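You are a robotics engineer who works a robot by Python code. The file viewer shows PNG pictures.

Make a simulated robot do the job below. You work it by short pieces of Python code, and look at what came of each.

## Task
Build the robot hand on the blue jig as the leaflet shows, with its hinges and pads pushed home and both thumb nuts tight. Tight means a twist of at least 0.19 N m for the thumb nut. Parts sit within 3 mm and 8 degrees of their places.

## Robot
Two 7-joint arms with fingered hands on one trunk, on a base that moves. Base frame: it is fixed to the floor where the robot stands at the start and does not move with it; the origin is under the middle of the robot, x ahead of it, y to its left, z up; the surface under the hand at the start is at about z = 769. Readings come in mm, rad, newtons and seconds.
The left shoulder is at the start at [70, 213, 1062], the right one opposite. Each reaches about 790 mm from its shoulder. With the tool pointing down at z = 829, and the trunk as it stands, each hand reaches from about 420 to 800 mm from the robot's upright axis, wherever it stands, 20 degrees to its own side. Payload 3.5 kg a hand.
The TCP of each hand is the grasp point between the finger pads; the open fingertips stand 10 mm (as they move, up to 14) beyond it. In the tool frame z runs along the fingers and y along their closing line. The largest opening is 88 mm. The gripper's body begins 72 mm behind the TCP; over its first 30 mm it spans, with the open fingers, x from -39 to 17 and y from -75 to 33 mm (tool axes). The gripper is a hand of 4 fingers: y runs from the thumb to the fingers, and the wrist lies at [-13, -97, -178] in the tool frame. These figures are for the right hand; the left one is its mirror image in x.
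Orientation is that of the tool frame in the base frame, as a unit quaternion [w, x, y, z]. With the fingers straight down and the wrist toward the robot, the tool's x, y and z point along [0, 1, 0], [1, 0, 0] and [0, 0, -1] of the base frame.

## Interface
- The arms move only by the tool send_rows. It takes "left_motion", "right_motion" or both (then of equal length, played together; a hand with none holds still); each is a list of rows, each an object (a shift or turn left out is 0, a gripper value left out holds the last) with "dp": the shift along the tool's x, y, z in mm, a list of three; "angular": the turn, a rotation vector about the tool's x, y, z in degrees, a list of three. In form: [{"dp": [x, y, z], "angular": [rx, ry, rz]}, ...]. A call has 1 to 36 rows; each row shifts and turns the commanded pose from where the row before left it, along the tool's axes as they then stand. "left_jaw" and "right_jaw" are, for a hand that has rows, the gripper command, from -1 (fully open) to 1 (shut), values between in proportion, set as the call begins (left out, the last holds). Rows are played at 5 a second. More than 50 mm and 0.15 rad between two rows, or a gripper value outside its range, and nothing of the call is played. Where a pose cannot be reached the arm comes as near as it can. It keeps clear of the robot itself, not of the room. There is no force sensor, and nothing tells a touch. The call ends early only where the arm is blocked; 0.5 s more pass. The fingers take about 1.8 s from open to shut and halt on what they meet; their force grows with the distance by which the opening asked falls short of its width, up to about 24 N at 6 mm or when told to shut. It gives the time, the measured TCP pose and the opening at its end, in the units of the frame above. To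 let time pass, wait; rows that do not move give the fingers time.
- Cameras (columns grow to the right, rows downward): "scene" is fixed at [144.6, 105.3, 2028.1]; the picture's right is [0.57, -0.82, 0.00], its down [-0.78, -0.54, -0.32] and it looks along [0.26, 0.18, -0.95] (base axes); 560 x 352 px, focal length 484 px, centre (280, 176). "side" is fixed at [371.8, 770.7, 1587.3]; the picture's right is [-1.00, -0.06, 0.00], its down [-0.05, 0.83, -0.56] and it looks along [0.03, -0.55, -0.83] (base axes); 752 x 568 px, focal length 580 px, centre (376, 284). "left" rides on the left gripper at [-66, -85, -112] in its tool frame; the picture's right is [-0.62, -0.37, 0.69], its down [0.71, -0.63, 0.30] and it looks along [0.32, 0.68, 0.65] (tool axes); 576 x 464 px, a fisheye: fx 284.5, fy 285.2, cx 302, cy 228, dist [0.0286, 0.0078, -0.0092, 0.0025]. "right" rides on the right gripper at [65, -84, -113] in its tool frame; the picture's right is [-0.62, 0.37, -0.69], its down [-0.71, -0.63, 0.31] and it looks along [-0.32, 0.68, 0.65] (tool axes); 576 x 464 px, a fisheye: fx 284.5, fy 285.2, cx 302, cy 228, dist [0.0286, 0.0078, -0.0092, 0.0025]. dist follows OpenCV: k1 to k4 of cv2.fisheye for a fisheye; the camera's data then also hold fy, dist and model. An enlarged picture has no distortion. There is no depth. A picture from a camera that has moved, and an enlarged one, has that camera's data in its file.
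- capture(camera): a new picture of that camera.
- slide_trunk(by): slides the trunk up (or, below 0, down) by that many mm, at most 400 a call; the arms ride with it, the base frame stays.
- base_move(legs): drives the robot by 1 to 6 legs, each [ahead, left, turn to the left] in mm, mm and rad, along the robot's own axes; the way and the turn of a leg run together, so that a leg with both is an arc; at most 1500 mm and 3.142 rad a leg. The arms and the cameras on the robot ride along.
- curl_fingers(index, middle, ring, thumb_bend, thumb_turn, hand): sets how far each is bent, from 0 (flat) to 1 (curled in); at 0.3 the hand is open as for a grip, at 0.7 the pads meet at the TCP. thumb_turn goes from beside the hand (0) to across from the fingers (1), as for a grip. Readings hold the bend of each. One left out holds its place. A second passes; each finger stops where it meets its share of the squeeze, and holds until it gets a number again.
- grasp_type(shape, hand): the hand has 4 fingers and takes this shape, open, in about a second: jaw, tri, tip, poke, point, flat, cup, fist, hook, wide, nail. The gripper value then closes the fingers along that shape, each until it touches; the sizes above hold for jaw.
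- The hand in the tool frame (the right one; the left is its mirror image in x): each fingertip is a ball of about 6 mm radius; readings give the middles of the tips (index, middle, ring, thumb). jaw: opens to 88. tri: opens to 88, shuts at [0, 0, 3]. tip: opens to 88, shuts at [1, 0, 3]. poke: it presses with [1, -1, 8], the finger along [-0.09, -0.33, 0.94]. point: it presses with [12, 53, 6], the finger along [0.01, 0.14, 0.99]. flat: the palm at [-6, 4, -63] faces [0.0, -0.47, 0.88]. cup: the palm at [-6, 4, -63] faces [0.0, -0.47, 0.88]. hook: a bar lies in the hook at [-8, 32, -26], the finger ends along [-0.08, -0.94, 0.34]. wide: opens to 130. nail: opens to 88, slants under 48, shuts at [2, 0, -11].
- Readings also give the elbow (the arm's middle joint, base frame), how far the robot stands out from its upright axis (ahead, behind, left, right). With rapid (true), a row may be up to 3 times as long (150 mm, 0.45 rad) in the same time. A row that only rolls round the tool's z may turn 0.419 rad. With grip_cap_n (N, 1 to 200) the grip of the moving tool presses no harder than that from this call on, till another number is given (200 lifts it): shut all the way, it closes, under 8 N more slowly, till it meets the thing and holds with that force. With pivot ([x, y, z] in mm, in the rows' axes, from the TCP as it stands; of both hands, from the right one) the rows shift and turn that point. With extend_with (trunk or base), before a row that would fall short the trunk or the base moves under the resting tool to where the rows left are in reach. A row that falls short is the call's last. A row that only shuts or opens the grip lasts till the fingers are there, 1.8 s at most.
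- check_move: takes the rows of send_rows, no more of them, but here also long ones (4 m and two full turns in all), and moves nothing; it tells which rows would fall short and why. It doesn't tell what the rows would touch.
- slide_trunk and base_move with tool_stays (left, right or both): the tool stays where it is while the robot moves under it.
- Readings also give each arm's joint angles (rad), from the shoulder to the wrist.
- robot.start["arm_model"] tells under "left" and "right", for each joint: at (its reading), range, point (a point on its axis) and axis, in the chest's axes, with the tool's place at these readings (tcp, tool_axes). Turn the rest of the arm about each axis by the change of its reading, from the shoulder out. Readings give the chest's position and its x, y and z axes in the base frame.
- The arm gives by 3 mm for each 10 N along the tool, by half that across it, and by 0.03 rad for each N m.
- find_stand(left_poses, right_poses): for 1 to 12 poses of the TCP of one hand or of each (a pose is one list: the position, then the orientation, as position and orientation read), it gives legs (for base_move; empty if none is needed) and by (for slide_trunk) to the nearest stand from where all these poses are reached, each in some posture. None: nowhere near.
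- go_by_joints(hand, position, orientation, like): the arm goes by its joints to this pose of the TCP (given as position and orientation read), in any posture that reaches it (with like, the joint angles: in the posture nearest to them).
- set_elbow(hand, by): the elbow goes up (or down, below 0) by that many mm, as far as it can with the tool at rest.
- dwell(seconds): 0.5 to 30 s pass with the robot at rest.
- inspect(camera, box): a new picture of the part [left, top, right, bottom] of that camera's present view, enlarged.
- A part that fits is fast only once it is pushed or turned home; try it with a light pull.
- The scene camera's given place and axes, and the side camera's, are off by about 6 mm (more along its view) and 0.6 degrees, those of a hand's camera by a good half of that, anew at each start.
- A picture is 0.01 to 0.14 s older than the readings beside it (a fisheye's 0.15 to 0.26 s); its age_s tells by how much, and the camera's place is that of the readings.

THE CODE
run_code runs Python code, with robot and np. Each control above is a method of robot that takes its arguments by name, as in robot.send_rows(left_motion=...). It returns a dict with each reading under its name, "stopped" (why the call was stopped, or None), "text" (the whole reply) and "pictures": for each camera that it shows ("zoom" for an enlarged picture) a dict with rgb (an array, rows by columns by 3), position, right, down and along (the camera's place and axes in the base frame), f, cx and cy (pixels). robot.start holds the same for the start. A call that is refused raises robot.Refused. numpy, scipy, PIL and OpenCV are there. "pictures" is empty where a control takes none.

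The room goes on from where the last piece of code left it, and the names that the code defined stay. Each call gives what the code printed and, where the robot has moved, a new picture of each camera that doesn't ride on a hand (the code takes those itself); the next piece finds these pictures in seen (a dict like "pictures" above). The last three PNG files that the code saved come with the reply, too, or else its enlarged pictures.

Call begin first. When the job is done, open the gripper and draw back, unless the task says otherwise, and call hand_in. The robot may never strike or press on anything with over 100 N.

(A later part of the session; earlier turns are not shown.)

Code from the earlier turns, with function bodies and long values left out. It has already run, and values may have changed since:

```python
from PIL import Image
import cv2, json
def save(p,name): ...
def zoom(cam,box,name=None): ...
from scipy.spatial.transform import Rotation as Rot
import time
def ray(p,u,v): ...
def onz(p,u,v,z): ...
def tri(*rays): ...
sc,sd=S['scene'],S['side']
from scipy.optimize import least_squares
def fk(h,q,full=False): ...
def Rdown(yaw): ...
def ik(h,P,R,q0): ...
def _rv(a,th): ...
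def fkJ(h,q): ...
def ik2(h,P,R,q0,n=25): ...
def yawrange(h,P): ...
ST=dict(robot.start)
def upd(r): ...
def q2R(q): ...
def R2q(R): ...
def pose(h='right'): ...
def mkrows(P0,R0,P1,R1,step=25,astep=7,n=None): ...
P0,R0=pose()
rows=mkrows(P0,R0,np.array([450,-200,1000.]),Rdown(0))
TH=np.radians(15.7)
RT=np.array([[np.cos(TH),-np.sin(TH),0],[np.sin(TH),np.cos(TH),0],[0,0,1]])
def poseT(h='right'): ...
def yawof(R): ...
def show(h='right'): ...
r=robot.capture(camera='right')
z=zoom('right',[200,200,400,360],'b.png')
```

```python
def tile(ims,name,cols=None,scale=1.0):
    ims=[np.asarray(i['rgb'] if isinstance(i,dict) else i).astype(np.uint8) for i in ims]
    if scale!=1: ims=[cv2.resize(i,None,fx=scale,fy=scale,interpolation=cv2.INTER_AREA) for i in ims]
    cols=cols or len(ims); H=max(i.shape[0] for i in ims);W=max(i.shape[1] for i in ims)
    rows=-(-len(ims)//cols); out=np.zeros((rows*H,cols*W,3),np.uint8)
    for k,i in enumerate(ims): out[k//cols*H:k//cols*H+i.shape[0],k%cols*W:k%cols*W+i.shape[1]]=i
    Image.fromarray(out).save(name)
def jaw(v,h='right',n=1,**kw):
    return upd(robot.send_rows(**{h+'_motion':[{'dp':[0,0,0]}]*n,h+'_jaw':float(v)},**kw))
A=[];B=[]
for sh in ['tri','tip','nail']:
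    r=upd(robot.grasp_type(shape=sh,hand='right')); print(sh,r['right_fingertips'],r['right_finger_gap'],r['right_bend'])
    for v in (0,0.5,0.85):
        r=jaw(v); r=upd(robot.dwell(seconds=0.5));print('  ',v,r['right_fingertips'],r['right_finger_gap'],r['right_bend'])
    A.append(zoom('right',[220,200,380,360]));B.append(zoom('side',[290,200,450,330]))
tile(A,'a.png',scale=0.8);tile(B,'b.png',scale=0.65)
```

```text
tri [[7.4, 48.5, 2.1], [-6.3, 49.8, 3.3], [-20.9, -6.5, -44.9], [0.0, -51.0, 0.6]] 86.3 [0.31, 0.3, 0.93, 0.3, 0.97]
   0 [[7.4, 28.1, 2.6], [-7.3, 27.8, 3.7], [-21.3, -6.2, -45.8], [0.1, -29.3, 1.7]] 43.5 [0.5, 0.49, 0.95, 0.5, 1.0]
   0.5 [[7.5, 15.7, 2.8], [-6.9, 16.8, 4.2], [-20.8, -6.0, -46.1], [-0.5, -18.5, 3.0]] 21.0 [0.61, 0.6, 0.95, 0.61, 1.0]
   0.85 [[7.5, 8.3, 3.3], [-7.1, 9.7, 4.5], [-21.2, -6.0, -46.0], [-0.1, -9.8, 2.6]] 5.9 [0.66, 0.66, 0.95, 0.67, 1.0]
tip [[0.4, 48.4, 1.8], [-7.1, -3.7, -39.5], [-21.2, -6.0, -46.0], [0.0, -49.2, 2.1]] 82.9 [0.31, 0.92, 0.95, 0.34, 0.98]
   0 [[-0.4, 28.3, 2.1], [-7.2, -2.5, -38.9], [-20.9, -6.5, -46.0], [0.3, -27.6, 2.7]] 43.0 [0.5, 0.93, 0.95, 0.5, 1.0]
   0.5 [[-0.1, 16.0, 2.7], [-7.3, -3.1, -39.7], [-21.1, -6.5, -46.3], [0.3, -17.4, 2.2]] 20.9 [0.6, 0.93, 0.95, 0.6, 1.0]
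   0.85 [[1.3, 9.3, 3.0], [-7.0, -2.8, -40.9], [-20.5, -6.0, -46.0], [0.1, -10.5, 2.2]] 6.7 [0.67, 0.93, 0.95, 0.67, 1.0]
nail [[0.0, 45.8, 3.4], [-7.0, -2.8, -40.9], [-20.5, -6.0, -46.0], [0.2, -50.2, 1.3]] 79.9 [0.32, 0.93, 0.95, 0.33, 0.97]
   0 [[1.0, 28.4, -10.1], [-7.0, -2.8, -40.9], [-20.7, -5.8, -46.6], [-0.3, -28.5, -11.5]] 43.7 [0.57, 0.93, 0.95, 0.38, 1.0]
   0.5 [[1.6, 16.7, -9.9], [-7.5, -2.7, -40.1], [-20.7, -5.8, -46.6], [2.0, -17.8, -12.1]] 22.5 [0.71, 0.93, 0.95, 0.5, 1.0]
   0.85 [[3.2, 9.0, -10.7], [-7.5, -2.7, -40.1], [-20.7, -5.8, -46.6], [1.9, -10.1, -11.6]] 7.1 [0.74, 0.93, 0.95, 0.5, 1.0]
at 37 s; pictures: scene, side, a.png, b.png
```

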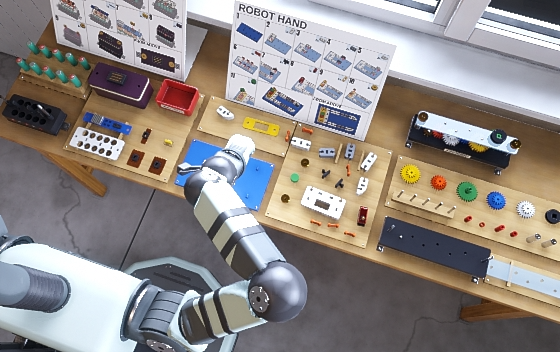

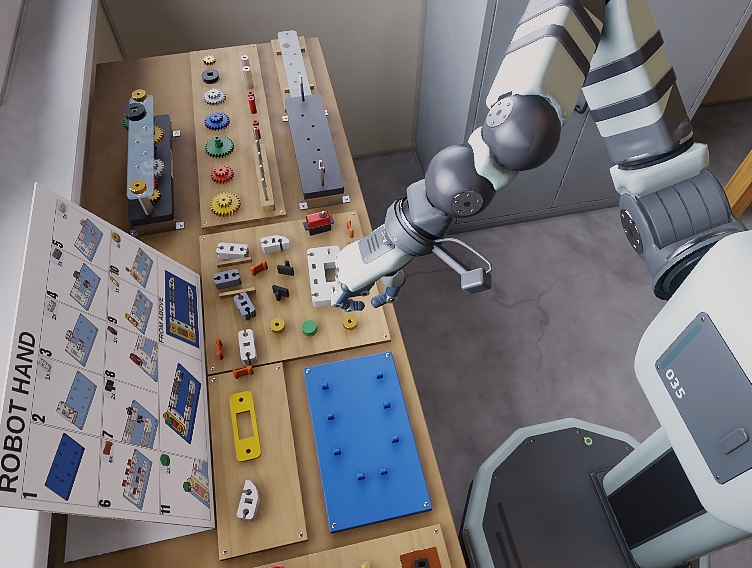

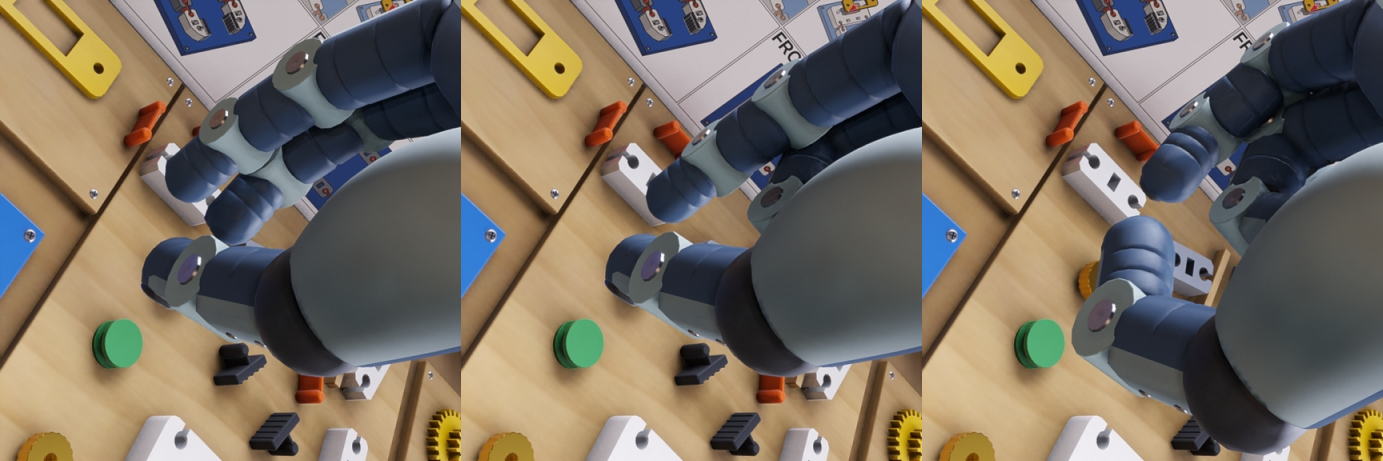

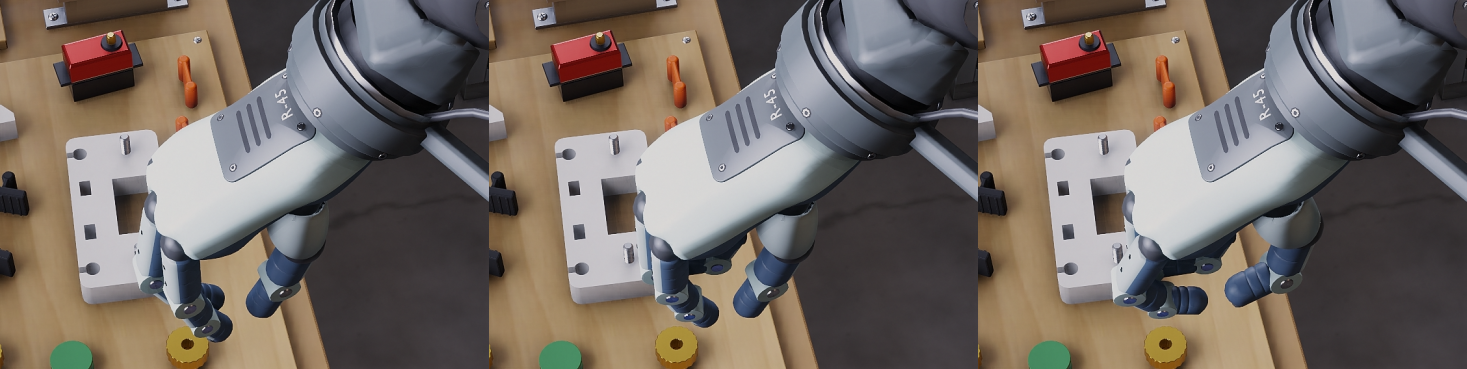

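```python
CMD={}
P,R=poseT(); CMD['right']=[np.array([497.2,283.8,999.7]),Rdown(0.31)]
def goto(P=None,yaw=None,R=None,h='right',step=25,astep=7,jaw=None,n=None,dP=None,settle=0,**kw):
    P0,R0=CMD[h]
    P1=P0.copy() if P is None else np.array([P0[i] if P[i] is None else P[i] for i in range(3)],float)
    if dP is not None: P1=P1+np.array(dP,float)
    R1=R if R is not None else (R0 if yaw is None else Rdown(yaw))
    rows=mkrows(P0,R0,P1,R1,step,astep,n)+[{'dp':[0,0,0]}]*settle
    if jaw is not None: kw[h+'_jaw']=float(jaw)
    for i in range(0,len(rows),36):
        r=upd(robot.send_rows(**{h+'_motion':rows[i:i+36]},**kw))
        if r.get('stopped') or 'short' in r['text']:
            print(r['text'][:600]); CMD[h]=list(poseT(h)); raise RuntimeError('move stopped')
    CMD[h]=[P1,R1]
    Pm,Rm=poseT(h)
    e=np.linalg.norm(Pm-P1); ea=np.degrees(np.linalg.norm(Rot.from_matrix(Rm@R1.T).as_rotvec()))
    if e>3 or ea>1.5: print('note: off by',Pm-P1,'%.1f deg'%ea)
    return r
# camera objects in table frame
HE={'right':[np.zeros(3),np.zeros(3)],'left':[np.zeros(3),np.zeros(3)]}   # correction in nominal camera axes (t, rotvec)
FIX={}
class Cam:
    def __init__(s,p,name):
        s.name=name;s.rgb=np.asarray(p['rgb']) if 'rgb' in p else None
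        s.f=p['f'];s.fy=p.get('fy',p['f']);s.cx=p['cx'];s.cy=p['cy'];s.dist=np.array(p['dist']) if p.get('model')=='fisheye' else None
        s.C0=RT.T@np.array(p['position'],float)
        M=RT.T@np.array([p['right'],p['down'],p['along']],float).T
        U,_,V=np.linalg.svd(M);s.R0=U@V
        s.C=s.C0.copy();s.R=s.R0.copy()
        if name in HE:
            s.tcp=poseT(name);s.cmd=[x.copy() for x in CMD[name]] if name in CMD else None
            s.C=s.C0+s.R0@HE[name][0];s.R=s.R0@Rot.from_rotvec(HE[name][1]).as_matrix()
        elif name in FIX: s.C,s.R=FIX[name][0].copy(),FIX[name][1].copy()
    def proj(s,X):
        c=(np.asarray(X,float)-s.C)@s.R
        if s.dist is None: return np.stack([s.f*c[...,0]/c[...,2]+s.cx,s.fy*c[...,1]/c[...,2]+s.cy],-1)
        r=np.hypot(c[...,0],c[...,1]);th=np.arctan2(r,c[...,2]);k=s.dist
        td=th*(1+k[0]*th**2+k[1]*th**4+k[2]*th**6+k[3]*th**8)/np.maximum(r,1e-9)
        return np.stack([s.f*c[...,0]*td+s.cx,s.fy*c[...,1]*td+s.cy],-1)
    def ray(s,u,v):
        if s.dist is None: xy=[(u-s.cx)/s.f,(v-s.cy)/s.fy]
        else: xy=cv2.fisheye.undistortPoints(np.array([[[u,v]]],float),np.array([[s.f,0,s.cx],[0,s.fy,s.cy],[0,0,1.]]),s.dist)[0,0]
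        d=s.R@np.array([xy[0],xy[1],1.]);return s.C,d/np.linalg.norm(d)
    def onz(s,u,v,z):
        o,d=s.ray(u,v);return o+d*(z-o[2])/d[2]
def cap(name): return Cam(robot.capture(camera=name)['pictures'][name],name)
FULL={'side':Cam(sd,'side'),'scene':Cam(sc,'scene')}
def look(name,X,rad,full=None,minbox=None):
    if full is None: full=FULL[name] if name in FULL else cap(name)
    X=np.array(X,float);d=X-full.C;d/=np.linalg.norm(d)
    a=np.cross(d,full.R[:,1]);a/=np.linalg.norm(a);b=np.cross(d,a)
    uv=full.proj(np.array([X+rad*a,X-rad*a,X+rad*b,X-rad*b]))
    H,W=full.rgb.shape[:2]
    lo=uv.min(0);hi=uv.max(0)
    box=[int(max(0,lo[0])),int(max(0,lo[1])),int(min(W,hi[0]+1)),int(min(H,hi[1]+1))]
    return Cam(robot.inspect(camera=name,box=box)['pictures']['zoom'],name)
def rect(cam,x0,x1,y0,y1,z,s=4,grid=None):
    # picture: up = +Xt, left = +Yt
    xs=x1-(np.arange(int((x1-x0)*s))+.5)/s; ys=y1-(np.arange(int((y1-y0)*s))+.5)/s
    G=np.stack(np.broadcast_arrays(xs[:,None],ys[None,:],z),-1)
    uv=(cam.proj(G)-PXO).astype(np.float32)
    im=cv2.remap(cam.rgb,uv[...,0],uv[...,1],cv2.INTER_CUBIC)
    if grid: drawgrid(im,x0,x1,y0,y1,s,grid)
    return im
PXO=0.5
def drawgrid(im,x0,x1,y0,y1,s,grid):
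    for x in np.arange(np.ceil(x0/grid)*grid,x1,grid):
        v=int(round((x1-x)*s));cv2.line(im,(0,v),(8,v),(255,255,0),1);cv2.putText(im,'%g'%x,(9,v+4),0,0.35,(255,255,0),1)
        for y in np.arange(np.ceil(y0/grid)*grid,y1,grid):
            u=int(round((y1-y)*s));cv2.drawMarker(im,(u,v),(0,255,255),cv2.MARKER_CROSS,3,1)
    for y in np.arange(np.ceil(y0/grid)*grid,y1,grid):
        u=int(round((y1-y)*s));cv2.line(im,(u,0),(u,8),(255,255,0),1);cv2.putText(im,'%g'%y,(u-10,18),0,0.35,(255,255,0),1)
def put(im,name): Image.fromarray(np.asarray(im.rgb if isinstance(im,Cam) else im)).save(name)
def tile(ims,name,cols=None,scale=1.0):
    ims=[np.asarray(i['rgb'] if isinstance(i,dict) else i.rgb if hasattr(i,'rgb') else i).astype(np.uint8) for i in ims]
    if scale!=1: ims=[cv2.resize(i,None,fx=scale,fy=scale,interpolation=cv2.INTER_AREA) for i in ims]
    cols=cols or len(ims); H=max(i.shape[0] for i in ims);W=max(i.shape[1] for i in ims)
    rows=-(-len(ims)//cols); out=np.zeros((rows*H,cols*W,3),np.uint8)
    for k,i in enumerate(ims): out[k//cols*H:k//cols*H+i.shape[0],k%cols*W:k%cols*W+i.shape[1]]=i
    Image.fromarray(out).save(name)
upd(robot.grasp_type(shape='tip',hand='right')); jaw(0.5)
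goto([500,130,930],0); show()
t0=time.time()
c=cap('right');print(time.time()-t0)
z=look('side',[570,230,769],260);print(time.time()-t0)
put(rect(c,420,740,-80,520,769,2,20),'a.png');put(rect(z,420,740,-80,520,769,2,20),'b.png')
```

```text
T [499.97 129.02 931.  ] yaw 0.31 tilt [ 0.07 -0.09] gap 21.2 t 42.5
1.688319444656372
3.0397136211395264
at 42 s; pictures: scene, side, a.png, b.png
```

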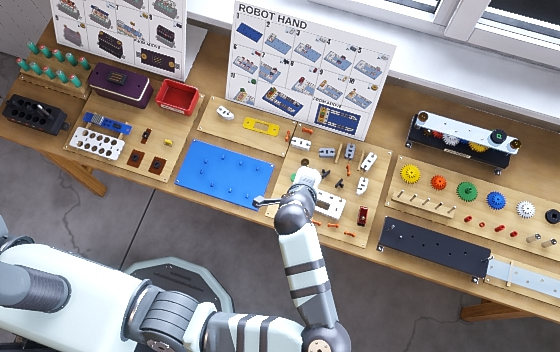

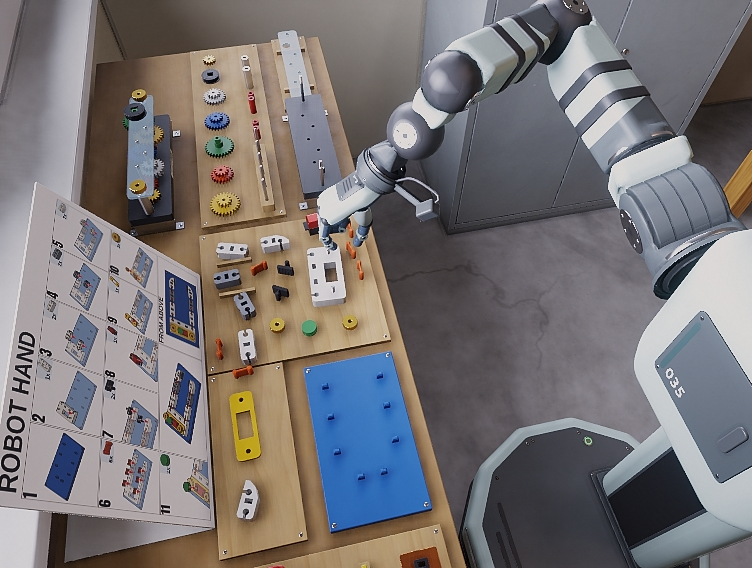

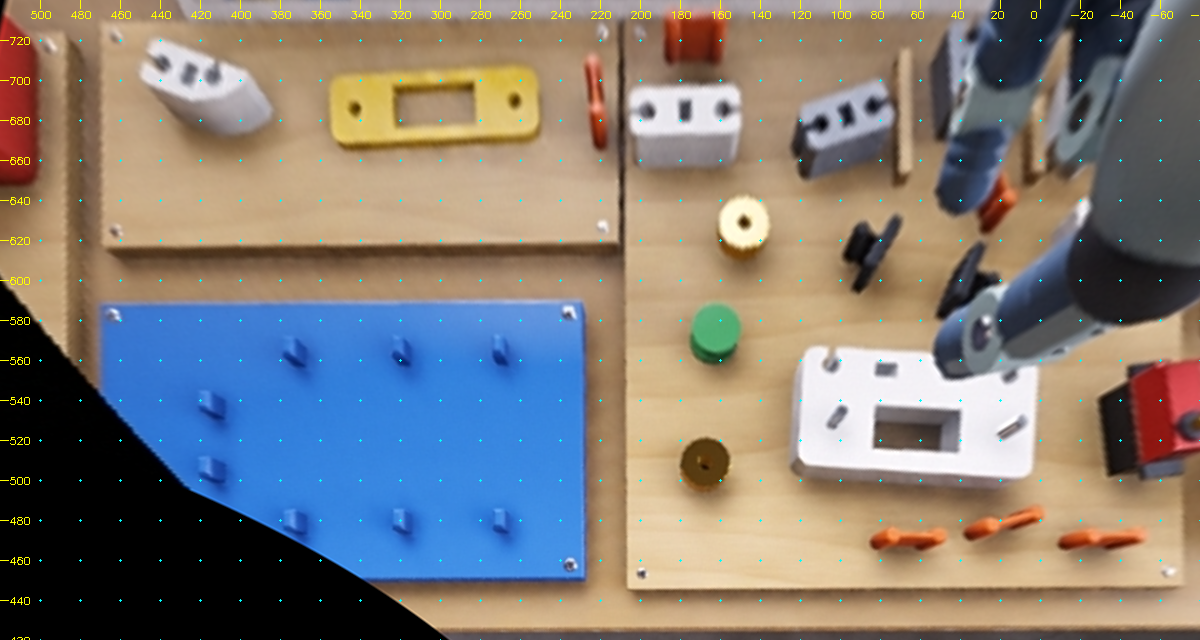

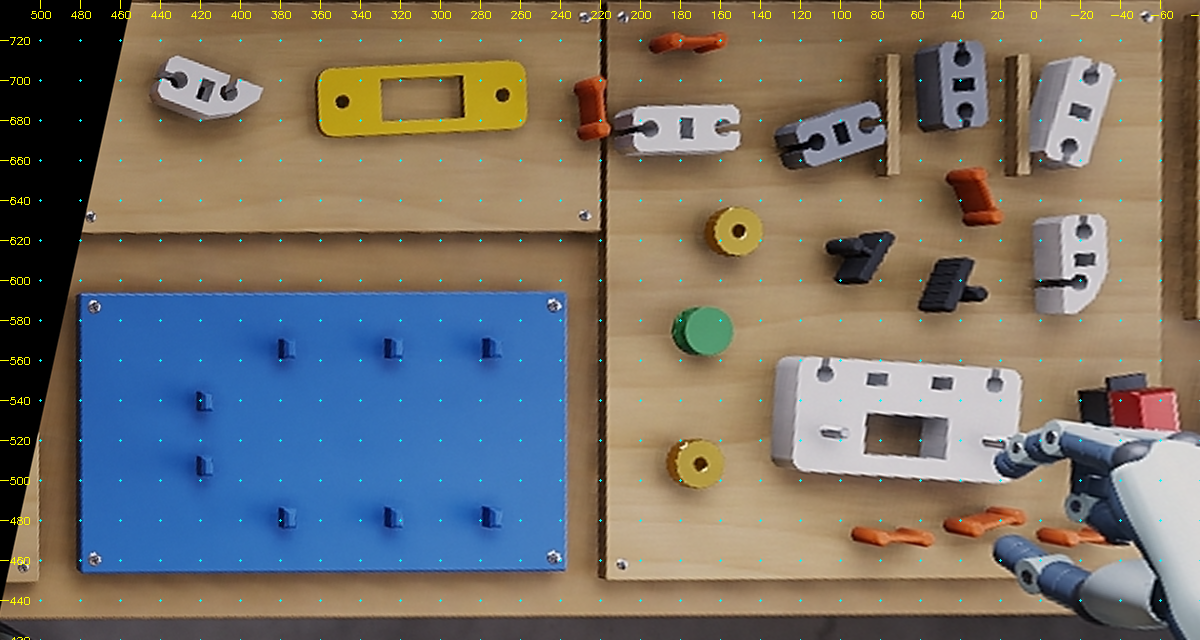

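```python
LM={'jFL':[583,463,769],'jFR':[584,235,769],'jNR':[458,235,769],'jNL':[457,463,769],
    'sFL':[722,463,769],'sFR':[724,219,769],'sNR':[627,219,769],'sNL':[625,463,769],
    'bFL':[724,200,769],'bNL':[453,199,769],'bNR':[454,-64,769],'bFR':[724,-64,769]}
LM={k:np.array(v,float) for k,v in LM.items()}
def visible(c,X):
    u,v=c.proj(X)
    if not(20<u<556 and 20<v<444): return False
    if np.hypot(u-c.cx,v-c.cy)>262: return False
    return u<245 or v<165 or (v>400 and u<400)
SUR=[]
def survey(P,yaw=None,R=None,maxd=420):
    goto(P,yaw,R); upd(robot.dwell(seconds=0.7))
    c=cap('right'); c.views={}
    for k,X in LM.items():
        if visible(c,X) and np.linalg.norm(X-c.C)<maxd:
            u,v=c.proj(X)
            box=[int(max(0,u-40)),int(max(0,v-40)),int(min(576,u+40)),int(min(464,v+40))]
            c.views[k]=Cam(robot.inspect(camera='right',box=box)['pictures']['zoom'],'right')
    SUR.append(c); print(P,yaw,list(c.views)); return c
t0=time.time()
survey([530,150,870],0);survey([540,330,850],0);survey([590,200,850],0)
print(time.time()-t0)
ims=[rect(z,LM[k][0]-10,LM[k][0]+10,LM[k][1]-10,LM[k][1]+10,769,8) for c in SUR for k,z in c.views.items()]
tile(ims,'a.png',cols=7)
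```

```text
[530, 150, 870] 0 ['jFR', 'jNR', 'sFR', 'sNR', 'bFL', 'bNL']
[540, 330, 850] 0 ['jFL', 'sFL', 'sNL']
[590, 200, 850] 0 ['jFR', 'sNR']
20.603620767593384
at 51 s; pictures: scene, side, a.png
```

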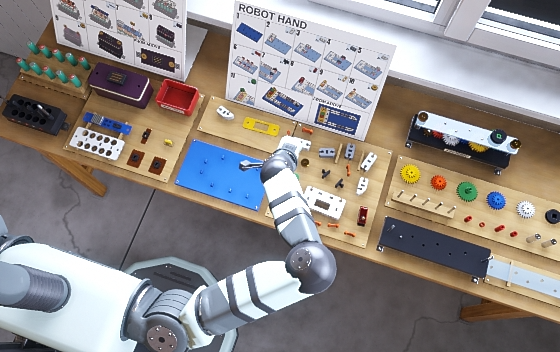

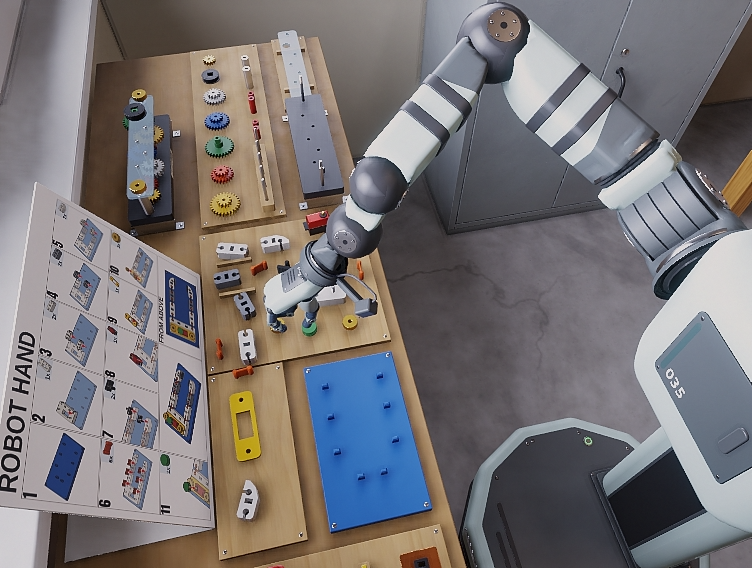

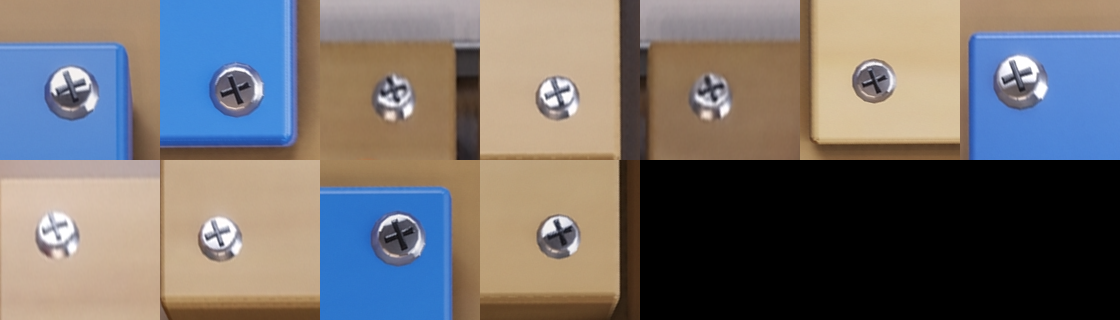

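```python
def Rt(yaw,tx=0,ty=0): # tilt about tool x / y axes
    return Rdown(yaw)@Rot.from_rotvec(np.radians([tx,ty,0])).as_matrix()
t0=time.time()
survey([560,170,900],-45);survey([520,200,900],-90);survey([500,250,870],-90);survey([500,120,900],-60)
survey([540,200,950],R=Rt(0,0,20));survey([540,250,900],R=Rt(0,-20,0));survey([560,330,900],45);survey([590,300,860],90)
print(time.time()-t0); print(ST['right_joint angles'])
```

```text
[560, 170, 900] -45 ['jFR', 'jNR', 'sFR', 'sNR', 'bFL', 'bNL']
[520, 200, 900] -90 ['jFR', 'jNR', 'sNR']
[500, 250, 870] -90 ['jFR', 'sNR']
[500, 120, 900] -60 ['sNR', 'bNL']
[540, 200, 950] None ['jFL', 'jFR', 'jNR', 'sNR', 'bNL']
[540, 250, 900] None ['jFR', 'sFL', 'sNR', 'sNL']
[560, 330, 900] 45 ['jFL', 'jFR', 'jNL', 'sNR', 'sNL']
[590, 300, 860] 90 ['jFR', 'jNL', 'sNR']
61.58592867851257
[2.175, 0.487, 0.358, 1.41, -0.108, -0.908, -1.646]
at 72 s; pictures: scene, side, 150_zoom.png, 151_zoom.png, 152_zoom.png
```

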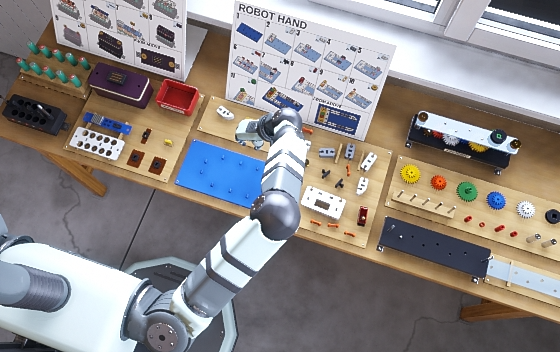

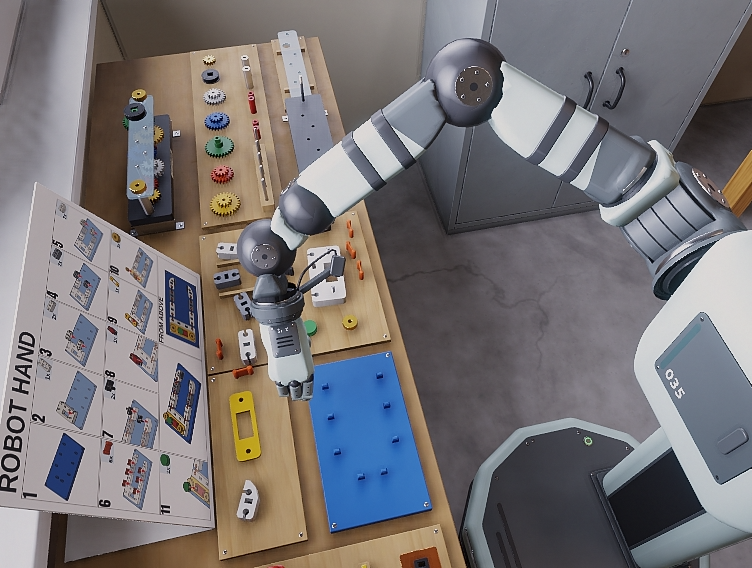

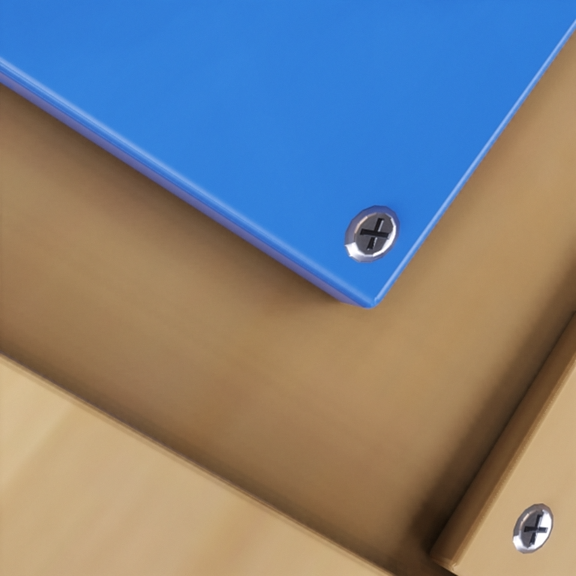

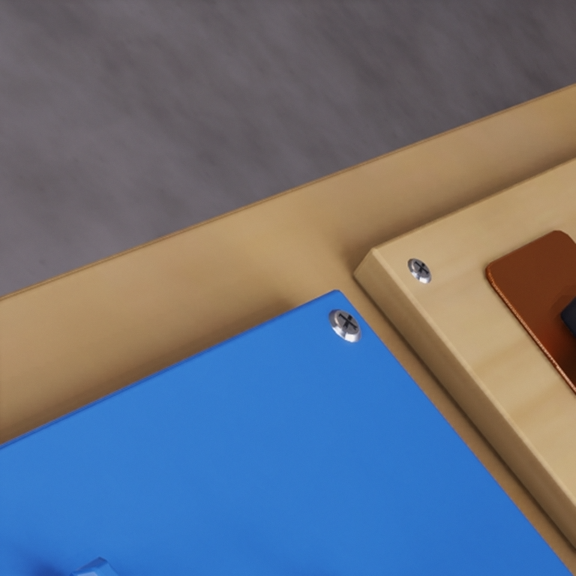

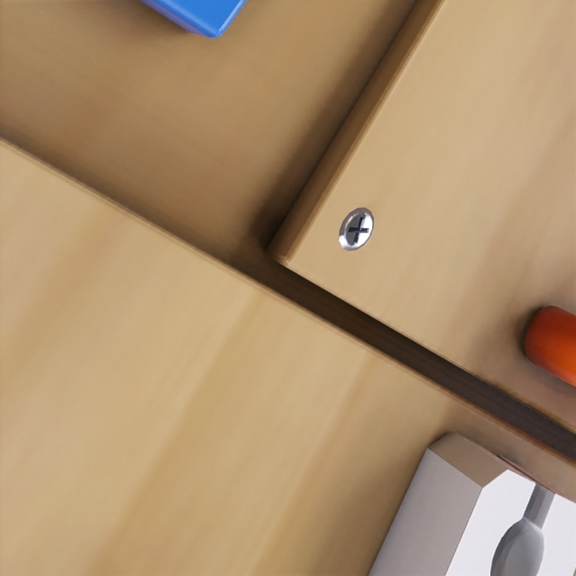

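```python
t0=time.time()
survey([520,330,900],135);survey([500,300,930],170);survey([520,330,960],R=Rt(90,0,15));survey([560,150,900],90);survey([600,0,920],45);survey([540,-100,910],0);survey([620,-60,910],0);survey([500,-60,960],-30)
print(time.time()-t0)
def screw(z,X,dbg=None):
    s=10;h=9
    im=rect(z,X[0]-h,X[0]+h,X[1]-h,X[1]+h,X[2],s).astype(float)+4
    ch=(im[...,0]-im[...,2])/im.sum(2)
    c=ch[40:-40,40:-40];bg=np.median(c)
    m=((ch-bg)*np.sign(bg)<-0.5*abs(bg)+(0.0)).astype(np.uint8)
    m=cv2.morphologyEx(m,cv2.MORPH_CLOSE,np.ones((7,7),np.uint8))
    n,lab,st,cen=cv2.connectedComponentsWithStats(m)
    best=None
    for i in range(1,n):
        x,y,w,hh,a=st[i]
        if x==0 or y==0 or x+w==m.shape[1] or y+hh==m.shape[0] or not(1300<a<4500):continue
        hull=cv2.convexHull(cv2.findNonZero((lab==i).astype(np.uint8)));M=cv2.moments(hull)
        if max(w,hh)/min(w,hh)>1.35: continue
        best=(M['m10']/M['m00'],M['m01']/M['m00'],hull)
    out=(im-4).astype(np.uint8)
    if best: cv2.polylines(out,[best[2]],True,(255,0,0),1)
    if dbg is not None: dbg.append(out)
    if best is None: return None
    return z.proj(np.array([X[0]+h-(best[1]+.5)/s,X[1]+h-(best[0]+.5)/s,X[2]]))
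dbg=[];OBS=[]
for i,c in enumerate(SUR):
    for k,z in c.views.items():
        uv=screw(z,LM[k],dbg)
        if uv is not None: OBS.append((i,k,(uv-[z.cx,z.cy])/z.f))
print(len(dbg),len(OBS));tile(dbg,'a.png',cols=12,scale=0.6)
```

```text
[520, 330, 900] 135 ['jNR', 'bNL']
[500, 300, 930] 170 ['jFL', 'jFR', 'jNR', 'bNL']
[520, 330, 960] None ['jFR', 'jNR', 'jNL']
[560, 150, 900] 90 ['jNR', 'bNL']
[600, 0, 920] 45 ['jFR', 'sNR', 'bFL']
[540, -100, 910] 0 ['bNR']
[620, -60, 910] 0 ['bFR']
[500, -60, 960] -30 ['bNR', 'bFR']
50.040261030197144
59 51
at 93 s; pictures: scene, side, a.png
```

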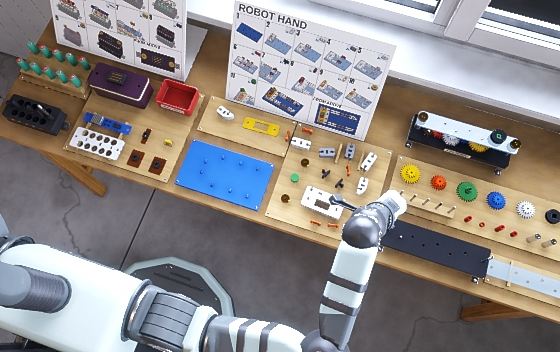

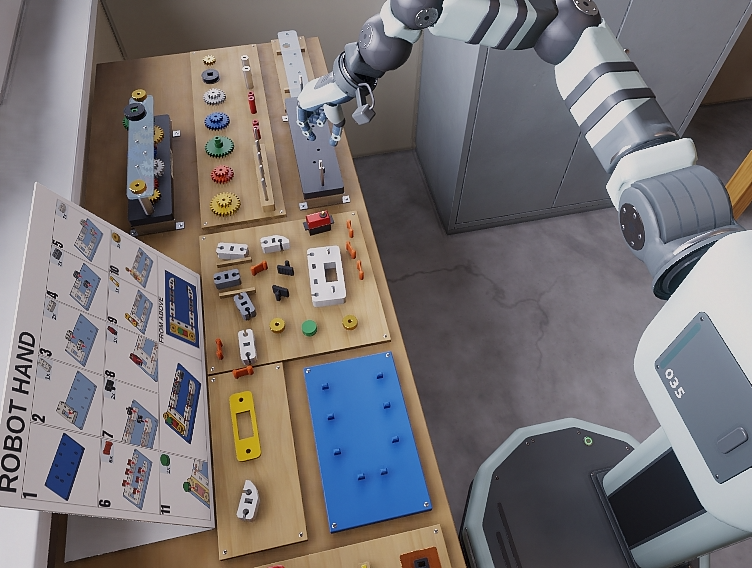

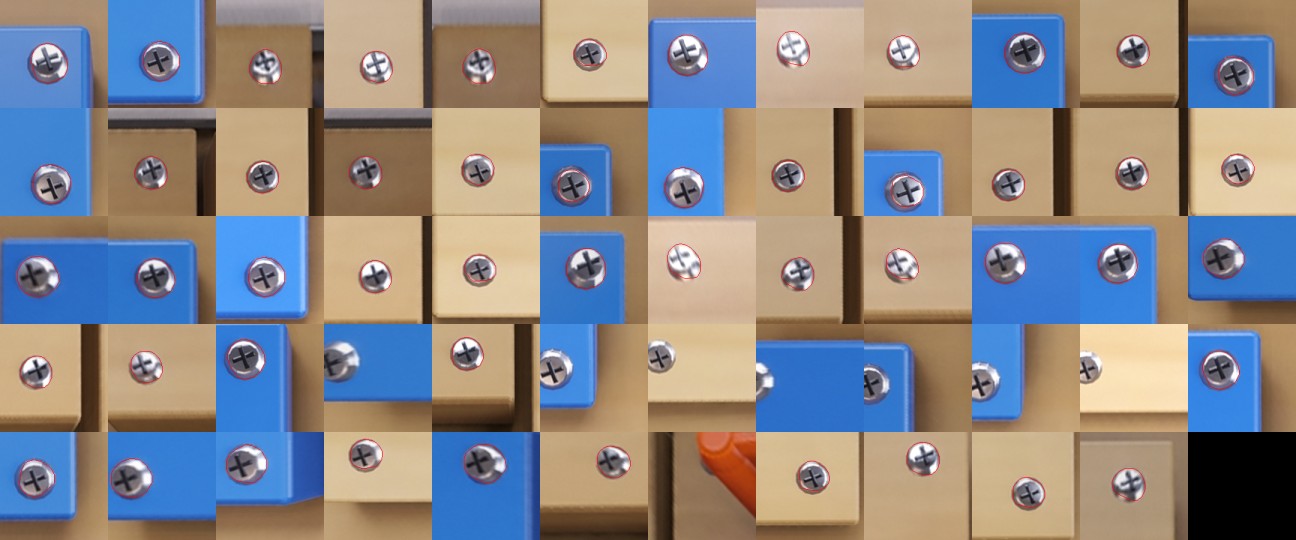

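```python
keys=list(LM)
def solveBA(OBS,sp=0.6,sa=0.05):
    n=len(SUR)
    def unpack(x): return x[:3],x[3:6],x[6:6+3*len(keys)].reshape(-1,3),x[6+3*len(keys):].reshape(n,6)
    def f(x):
        t,r,L,D=unpack(x);Rr=Rot.from_rotvec(r).as_matrix();res=[]
        DR=Rot.from_rotvec(D[:,3:]).as_matrix()
        for i,k,xy in OBS:
            c=SUR[i];C=c.C0+c.R0@t+D[i,:3];R=DR[i]@c.R0@Rr
            v=L[keys.index(k)]-C;d=R@np.r_[xy,1];d/=np.linalg.norm(d)
            res+=list(np.cross(d,v)/0.12)
        res+=list(D[:,:3].ravel()/sp)+list(np.degrees(D[:,3:]).ravel()/sa)+list(t/5)+list(np.degrees(r)/0.6)+list(((L-np.array([LM[k] for k in keys]))/30).ravel())
        return np.array(res)
    x0=np.r_[np.zeros(6),np.array([LM[k] for k in keys]).ravel(),np.zeros(6*n)]
    s=least_squares(f,x0,x_scale='jac',loss='soft_l1',f_scale=2)
    cov=np.linalg.inv(s.jac.T@s.jac)
    return unpack(s.x),s.fun[:3*len(OBS)].reshape(-1,3)*0.12,np.sqrt(np.diag(cov))
def applyHE():
    for c in SUR:
        for z in [c]+list(c.views.values()):
            z.C=z.C0+z.R0@HE['right'][0];z.R=z.R0@Rot.from_rotvec(HE['right'][1]).as_matrix()
for it in range(2):
    (t,r,L,D),res,sig=solveBA(OBS)
    HE['right']=[t,r];applyHE()
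    for k,l in zip(keys,L): LM[k]=l
    if it==0:
        OBS=[]
        for i,c in enumerate(SUR):
            for k,z in c.views.items():
                uv=screw(z,LM[k])
                if uv is not None: OBS.append((i,k,(uv-[z.cx,z.cy])/z.f))
print(len(OBS),t,np.degrees(r),sig[:3],np.degrees(sig[3:6]));print('rms',np.sqrt((res**2).sum(1).mean()),np.linalg.norm(res,axis=1).max())
for k in keys:print(k,LM[k])
for c,d in zip(SUR,D): print(c.cmd[0],'read-cmd',c.tcp[0]-c.cmd[0],'true-read',d[:3],'true-cmd',c.tcp[0]-c.cmd[0]+d[:3],np.degrees(d[3:]),np.degrees(Rot.from_matrix(c.tcp[1]@c.cmd[1].T).as_rotvec()))
```

```text
58 [-0.34 -2.67 -3.98] [ 0.27 -0.05 -0.14] [0.89 0.54 0.87] [0.08 0.08 0.08]
rms 0.056398913397152986 0.11716144214217057
jFL [581.35 469.83 771.79]
jFR [583.38 239.16 771.4 ]
jNR [456.98 237.93 771.81]
jNL [455.04 467.65 773.63]
sFL [725.57 472.   768.94]
sFR [728.26 223.56 768.26]
sNR [628.64 222.54 768.57]
sNL [626.49 471.04 768.87]
bFL [728.4  204.51 768.32]
bNL [453.4  201.91 768.6 ]
bNR [454.72 -60.89 773.43]
bFR [743.34 -65.31 752.81]
[530. 150. 870.] read-cmd [0.42 0.9  0.7 ] true-read [ 0.84 -0.86  0.47] true-cmd [1.27 0.04 1.17] [-0.02 -0.03 -0.05] [-0.09 -0.07  0.31]
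[540. 330. 850.] read-cmd [0.25 1.47 0.4 ] true-read [-0.19  0.22 -0.46] true-cmd [ 0.06  1.7  -0.06] [0.   0.03 0.01] [-0.09 -0.07  0.31]
[590. 200. 850.] read-cmd [-0.01  0.22  0.  ] true-read [-0.21  0.13 -0.24] true-cmd [-0.22  0.35 -0.24] [0.   0.01 0.  ] [-0.09 -0.07  0.31]
[560. 170. 900.] read-cmd [ 0.35  1.26 -0.9 ] true-read [ 0.6  -0.06  0.15] true-cmd [ 0.94  1.2  -0.75] [ 0.   -0.02 -0.03] [ 0.25 -0.05 -0.03]
[520. 200. 900.] read-cmd [ 0.41  1.39 -1.1 ] true-read [-0.4  -0.12 -0.15] true-cmd [ 0.01  1.27 -1.25] [-0.    0.01 -0.01] [-0.37 -0.18  0.04]
[500. 250. 870.] read-cmd [-0.25  0.2  -1.4 ] true-read [ 0.28  1.32 -0.12] true-cmd [ 0.03  1.52 -1.52] [ 0.03 -0.01  0.01] [ 0.1  -0.13 -0.07]
[500. 120. 900.] read-cmd [-0.56 -0.6  -2.3 ] true-read [-0.44  0.35 -0.53] true-cmd [-0.99 -0.24 -2.83] [ 0.01  0.02 -0.01] [ 0.11  0.01 -0.16]
[540. 200. 950.] read-cmd [-0.7   0.23 -0.4 ] true-read [ 0.27  0.06 -0.3 ] true-cmd [-0.43  0.3  -0.7 ] [-0.01 -0.    0.05] [ 0.   -0.46 -0.01]
[540. 250. 900.] read-cmd [ 1.11 -0.1  -1.1 ] true-read [ 0.11 -0.72  0.1 ] true-cmd [ 1.22 -0.83 -1.  ] [-0.01 -0.02 -0.03] [-0.07 -0.14  0.06]
[560. 330. 900.] read-cmd [-1.38  1.4  -1.8 ] true-read [-0.09 -0.38  1.2 ] true-cmd [-1.47  1.02 -0.6 ] [ 0.01 -0.01 -0.01] [-0.12 -0.2   0.12]
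[590. 300. 860.] read-cmd [ 0.31 -1.09  0.  ] true-read [-0.27  0.58 -0.32] true-cmd [ 0.04 -0.51 -0.32] [ 0.02  0.02 -0.01] [-0.1   0.13  0.04]
[520. 330. 900.] read-cmd [ 0.12 -0.66 -1.6 ] true-read [-0.37 -0.35  0.17] true-cmd [-0.25 -1.01 -1.43] [-0.01  0.01  0.  ] [-0.03  0.11  0.07]
[500. 300. 930.] read-cmd [ 1.01 -0.6   0.6 ] true-read [ 0.22 -0.38  1.14] true-cmd [ 1.23 -0.98  1.74] [-0.01 -0.    0.04] [-0.06  0.1   0.05]
[520. 330. 960.] read-cmd [-0.54 -0.06 -1.1 ] true-read [ 0.31  0.33 -0.44] true-cmd [-0.23  0.27 -1.54] [ 0.   -0.01  0.  ] [-0.24 -0.11  0.22]
[560. 150. 900.] read-cmd [ 1.31 -0.1  -0.6 ] true-read [-0.11 -0.05 -0.32] true-cmd [ 1.2  -0.15 -0.92] [-0.01  0.    0.01] [ 0.02  0.11 -0.07]
[600.   0. 920.] read-cmd [-1.62 -2.    0.6 ] true-read [-0.39  0.12  0.22] true-cmd [-2.01 -1.88  0.82] [ 0.01 -0.    0.02] [0.06 0.1  0.23]
[ 540. -100.  910.] read-cmd [ 0.08  1.06 -1.7 ] true-read [-0.23  0.02 -0.  ] true-cmd [-0.16  1.08 -1.7 ] [ 0.    0.01 -0.  ] [ 0.32 -0.04 -0.17]
[620. -60. 910.] read-cmd [-0.87 -0.49 -2.  ] true-read [0.13 0.27 0.03] true-cmd [-0.74 -0.23 -1.97] [ 0.01 -0.01  0.01] [-0.09 -0.07 -0.17]
[500. -60. 960.] read-cmd [ 0.41 -0.47  1.4 ] true-read [ 0.1  -0.29 -0.03] true-cmd [ 0.5  -0.75  1.37] [-0.01 -0.   -0.01] [-0.09  0.21  0.01]
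at 93 s; pictures: none, as the robot has not moved
```

```python
LM['bFR']=np.array([730,-61,768.6]);LM['bNR'][2]=768.6
FV={'side':{},'scene':{}}
for nm in FV:
    for k,X in LM.items():
        u,v=FULL[nm].proj(X+([0,8,0] if nm=='side' else [0,0,0]))
        FV[nm][k]=Cam(robot.inspect(camera=nm,box=[int(u-45),int(v-28),int(u+45),int(v+28)])['pictures']['zoom'],nm)
tile([rect(FV[nm][k],X[0]-20,X[0]+20,X[1]-20,X[1]+20,X[2],3) for nm in FV for k,X in LM.items()],'a.png',cols=12)
```

```text
Traceback (most recent call last):
  File "code18", line 7, in <module>
    FV[nm][k]=Cam(robot.inspect(camera=nm,box=[int(u-45),int(v-28),int(u+45),int(v+28)])['pictures']['zoom'],nm)
                  ~~~~~~~~~~~~~^^^^^^^^^^^^^^^^^^^^^^^^^^^^^^^^^^^^^^^^^^^^^^^^^^^^^^^^^
Refused: 583 is not a number from 0 to 568
at 93 s; pictures: 198_zoom.png, 199_zoom.png, 200_zoom.png
```

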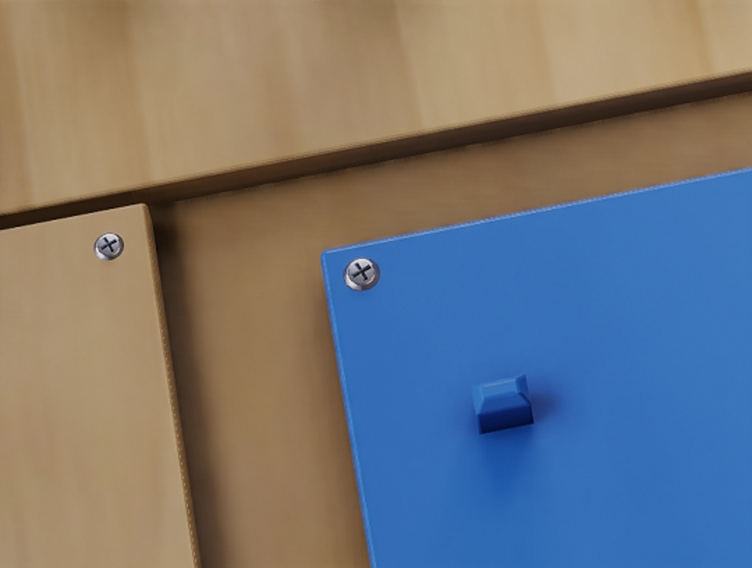

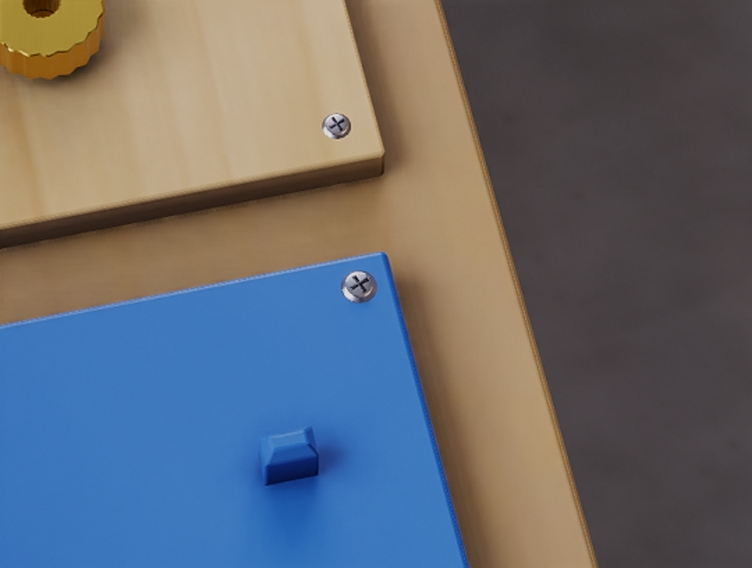

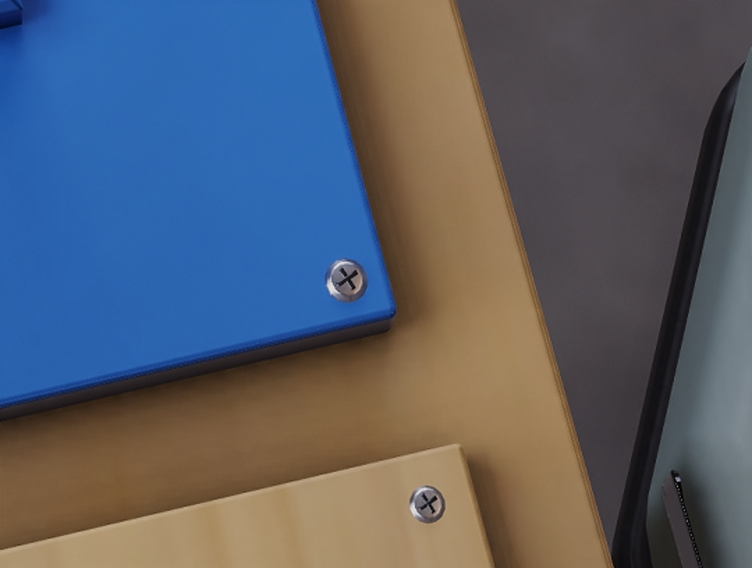

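```python
def zbox(nm,u,v,w,h):
    H,W={'side':(568,752),'scene':(352,560)}.get(nm,(464,576))
    l=int(np.clip(u-w/2,0,W-w));t=int(np.clip(v-h/2,0,H-h))
    return Cam(robot.inspect(camera=nm,box=[l,t,l+int(w),t+int(h)])['pictures']['zoom'],nm)
for nm in FV:
    for k,X in LM.items():
        u,v=FULL[nm].proj(X)
        FV[nm][k]=zbox(nm,u,v,*((125,94) if nm=='side' else (93,58)))
tile([rect(FV[nm][k],X[0]-20,X[0]+20,X[1]-20,X[1]+20,X[2],3) for nm in FV for k,X in LM.items()],'a.png',cols=12)
```

```text
at 93 s; pictures: a.png
```

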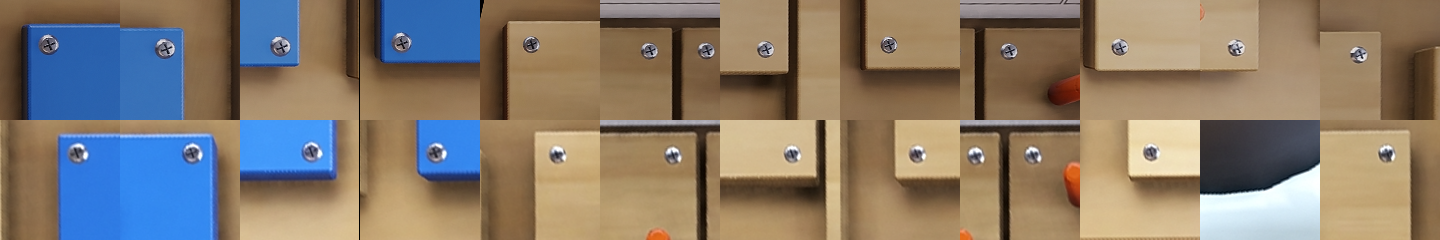

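```python
FOBS=[]
for nm,off in (('side',[4,6,0]),('scene',[9,-5,0])):
    for k,X in LM.items():
        z=FV[nm][k];uv=screw(z,X+off)
        if uv is not None: FOBS.append((nm,k,(uv-[z.cx,z.cy])/z.f))
print([(a,b) for a,b,c in FOBS])
OBS=[]
for i,c in enumerate(SUR):
    for k,z in c.views.items():
        uv=screw(z,LM[k])
        if uv is not None: OBS.append((i,k,(uv-[z.cx,z.cy])/z.f))
def solveBA2(sp=0.6,sa=0.05):
    n=len(SUR);nk=len(keys)
    def unpack(x): return x[:3],x[3:6],x[6:6+3*nk].reshape(-1,3),x[6+3*nk:-12].reshape(n,6),x[-12:].reshape(2,6)
    def f(x):
        t,r,L,D,F=unpack(x);Rr=Rot.from_rotvec(r).as_matrix();res=[]
        DR=Rot.from_rotvec(D[:,3:]).as_matrix();FR=Rot.from_rotvec(F[:,3:]).as_matrix()
        for i,k,xy in OBS:
            c=SUR[i];C=c.C0+c.R0@t+D[i,:3];R=DR[i]@c.R0@Rr
            v=L[keys.index(k)]-C;d=R@np.r_[xy,1];d/=np.linalg.norm(d)
            res+=list(np.cross(d,v)/0.1)
        for nm,k,xy in FOBS:
            j=int(nm=='scene');c=FULL[nm];v=L[keys.index(k)]-c.C0-F[j,:3];d=FR[j]@c.R0@np.r_[xy,1];d/=np.linalg.norm(d)
            res+=list(np.cross(d,v)/(0.1,0.2)[j])
        res+=list(D[:,:3].ravel()/sp)+list(np.degrees(D[:,3:]).ravel()/sa)+list(t/5)+list(np.degrees(r)/0.6)+list(F[:,:3].ravel()/10)+list(np.degrees(F[:,3:]).ravel()/1)
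        res+=list((L[:4,2]-L[:4,2].mean())/0.03)+list((L[4:,2]-L[4:,2].mean())/0.03)
        for b in range(3):
            q=L[4*b:4*b+4,:2];res+=list((q[0]+q[2]-q[1]-q[3])/0.05)+[(np.linalg.norm(q[0]-q[2])-np.linalg.norm(q[1]-q[3]))/0.05]
        return np.array(res)
    x0=np.r_[HE['right'][0],HE['right'][1],np.array([LM[k] for k in keys]).ravel(),np.zeros(6*n+12)]
    s=least_squares(f,x0,x_scale='jac',loss='soft_l1',f_scale=2)
    cov=np.linalg.inv(s.jac.T@s.jac)
    return unpack(s.x),s.fun[:3*(len(OBS)+len(FOBS))].reshape(-1,3),np.sqrt(np.diag(cov))
(t,r,L,D,F),res,sig=solveBA2()
print(t,np.degrees(r),sig[:3],np.degrees(sig[3:6]));print(np.linalg.norm(res,axis=1));print(F[:,:3],np.degrees(F[:,3:]))
HE['right']=[t,r];applyHE()
for k,l in zip(keys,L): LM[k]=l;print(k,l)
for j,nm in enumerate(['side','scene']):
    FIX[nm]=(FULL[nm].C0+F[j,:3],Rot.from_rotvec(F[j,3:]).as_matrix()@FULL[nm].R0)
    FULL[nm].C,FULL[nm].R=FIX[nm]
print(sig[6:18]);print(D[:,:3].std(0),np.degrees(D[:,3:]).std(0))
c=SUR[0];CAMT=c.tcp[1].T@(c.C-c.tcp[0]);print('camera in tool',CAMT,c.tcp[1].T@(c.C0-c.tcp[0]))
```

```text
[('side', 'jFL'), ('side', 'jFR'), ('side', 'jNR'), ('side', 'jNL'), ('side', 'sFL'), ('side', 'sFR'), ('side', 'sNR'), ('side', 'sNL'), ('side', 'bFL'), ('side', 'bNL'), ('side', 'bNR'), ('side', 'bFR'), ('scene', 'jFL'), ('scene', 'jFR'), ('scene', 'jNR'), ('scene', 'jNL'), ('scene', 'sFL'), ('scene', 'sFR'), ('scene', 'sNR'), ('scene', 'sNL'), ('scene', 'bFL'), ('scene', 'bNL'), ('scene', 'bFR')]
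[-0.55 -2.91 -3.56] [ 0.16 -0.03 -0.11] [0.85 0.48 0.81] [0.06 0.05 0.05]
[0.56 0.87 0.26 0.16 0.53 0.55 0.21 0.3  0.18 0.09 0.14 0.47 0.66 0.5  0.45 0.09 0.66 0.75 0.67 0.22 0.73 0.93 0.24 0.28 0.63 0.3  0.7  0.18 0.4  0.34 0.84
 0.22 1.09 0.32 1.26 0.48 1.08 0.3  0.73 0.29 0.44 0.26 0.4  0.24 1.11 0.12 0.95 0.32 0.67 0.39 1.29 1.23 1.   0.9  0.21 0.25 0.26 0.14 0.3  0.54 0.67 0.59
 0.31 0.1  0.49 0.16 0.18 0.32 0.33 0.02 0.27 0.06 0.32 0.1  0.31 0.25 0.19 0.56 0.2  0.47 0.19]
[[ 0.75  1.9   0.07]
 [-1.78 -1.57  8.73]] [[-0.4   0.45  0.23]
 [ 0.22  0.42  0.01]]
jFL [581.6  469.66 771.5 ]
jFR [583.3  239.04 771.48]
jNR [457.01 238.09 771.5 ]
jNL [455.31 468.73 771.5 ]
sFL [725.91 471.52 768.55]
sFR [727.66 223.09 768.55]
sNR [628.5  222.38 768.55]
sNL [626.76 470.8  768.55]
bFL [727.82 204.09 768.55]
bNL [453.41 202.07 768.54]
bNR [455.35 -62.45 768.55]
bFR [729.77 -60.43 768.55]
[0.37 0.42 1.27 0.21 0.21 1.27 0.21 0.21 1.27 0.37 0.42 1.27]
[0.42 0.55 0.56] [0.02 0.02 0.04]
camera in tool [  68.63  -84.84 -115.65] [  65.06  -84.04 -112.81]
at 93 s; pictures: none, as the robot has not moved
```

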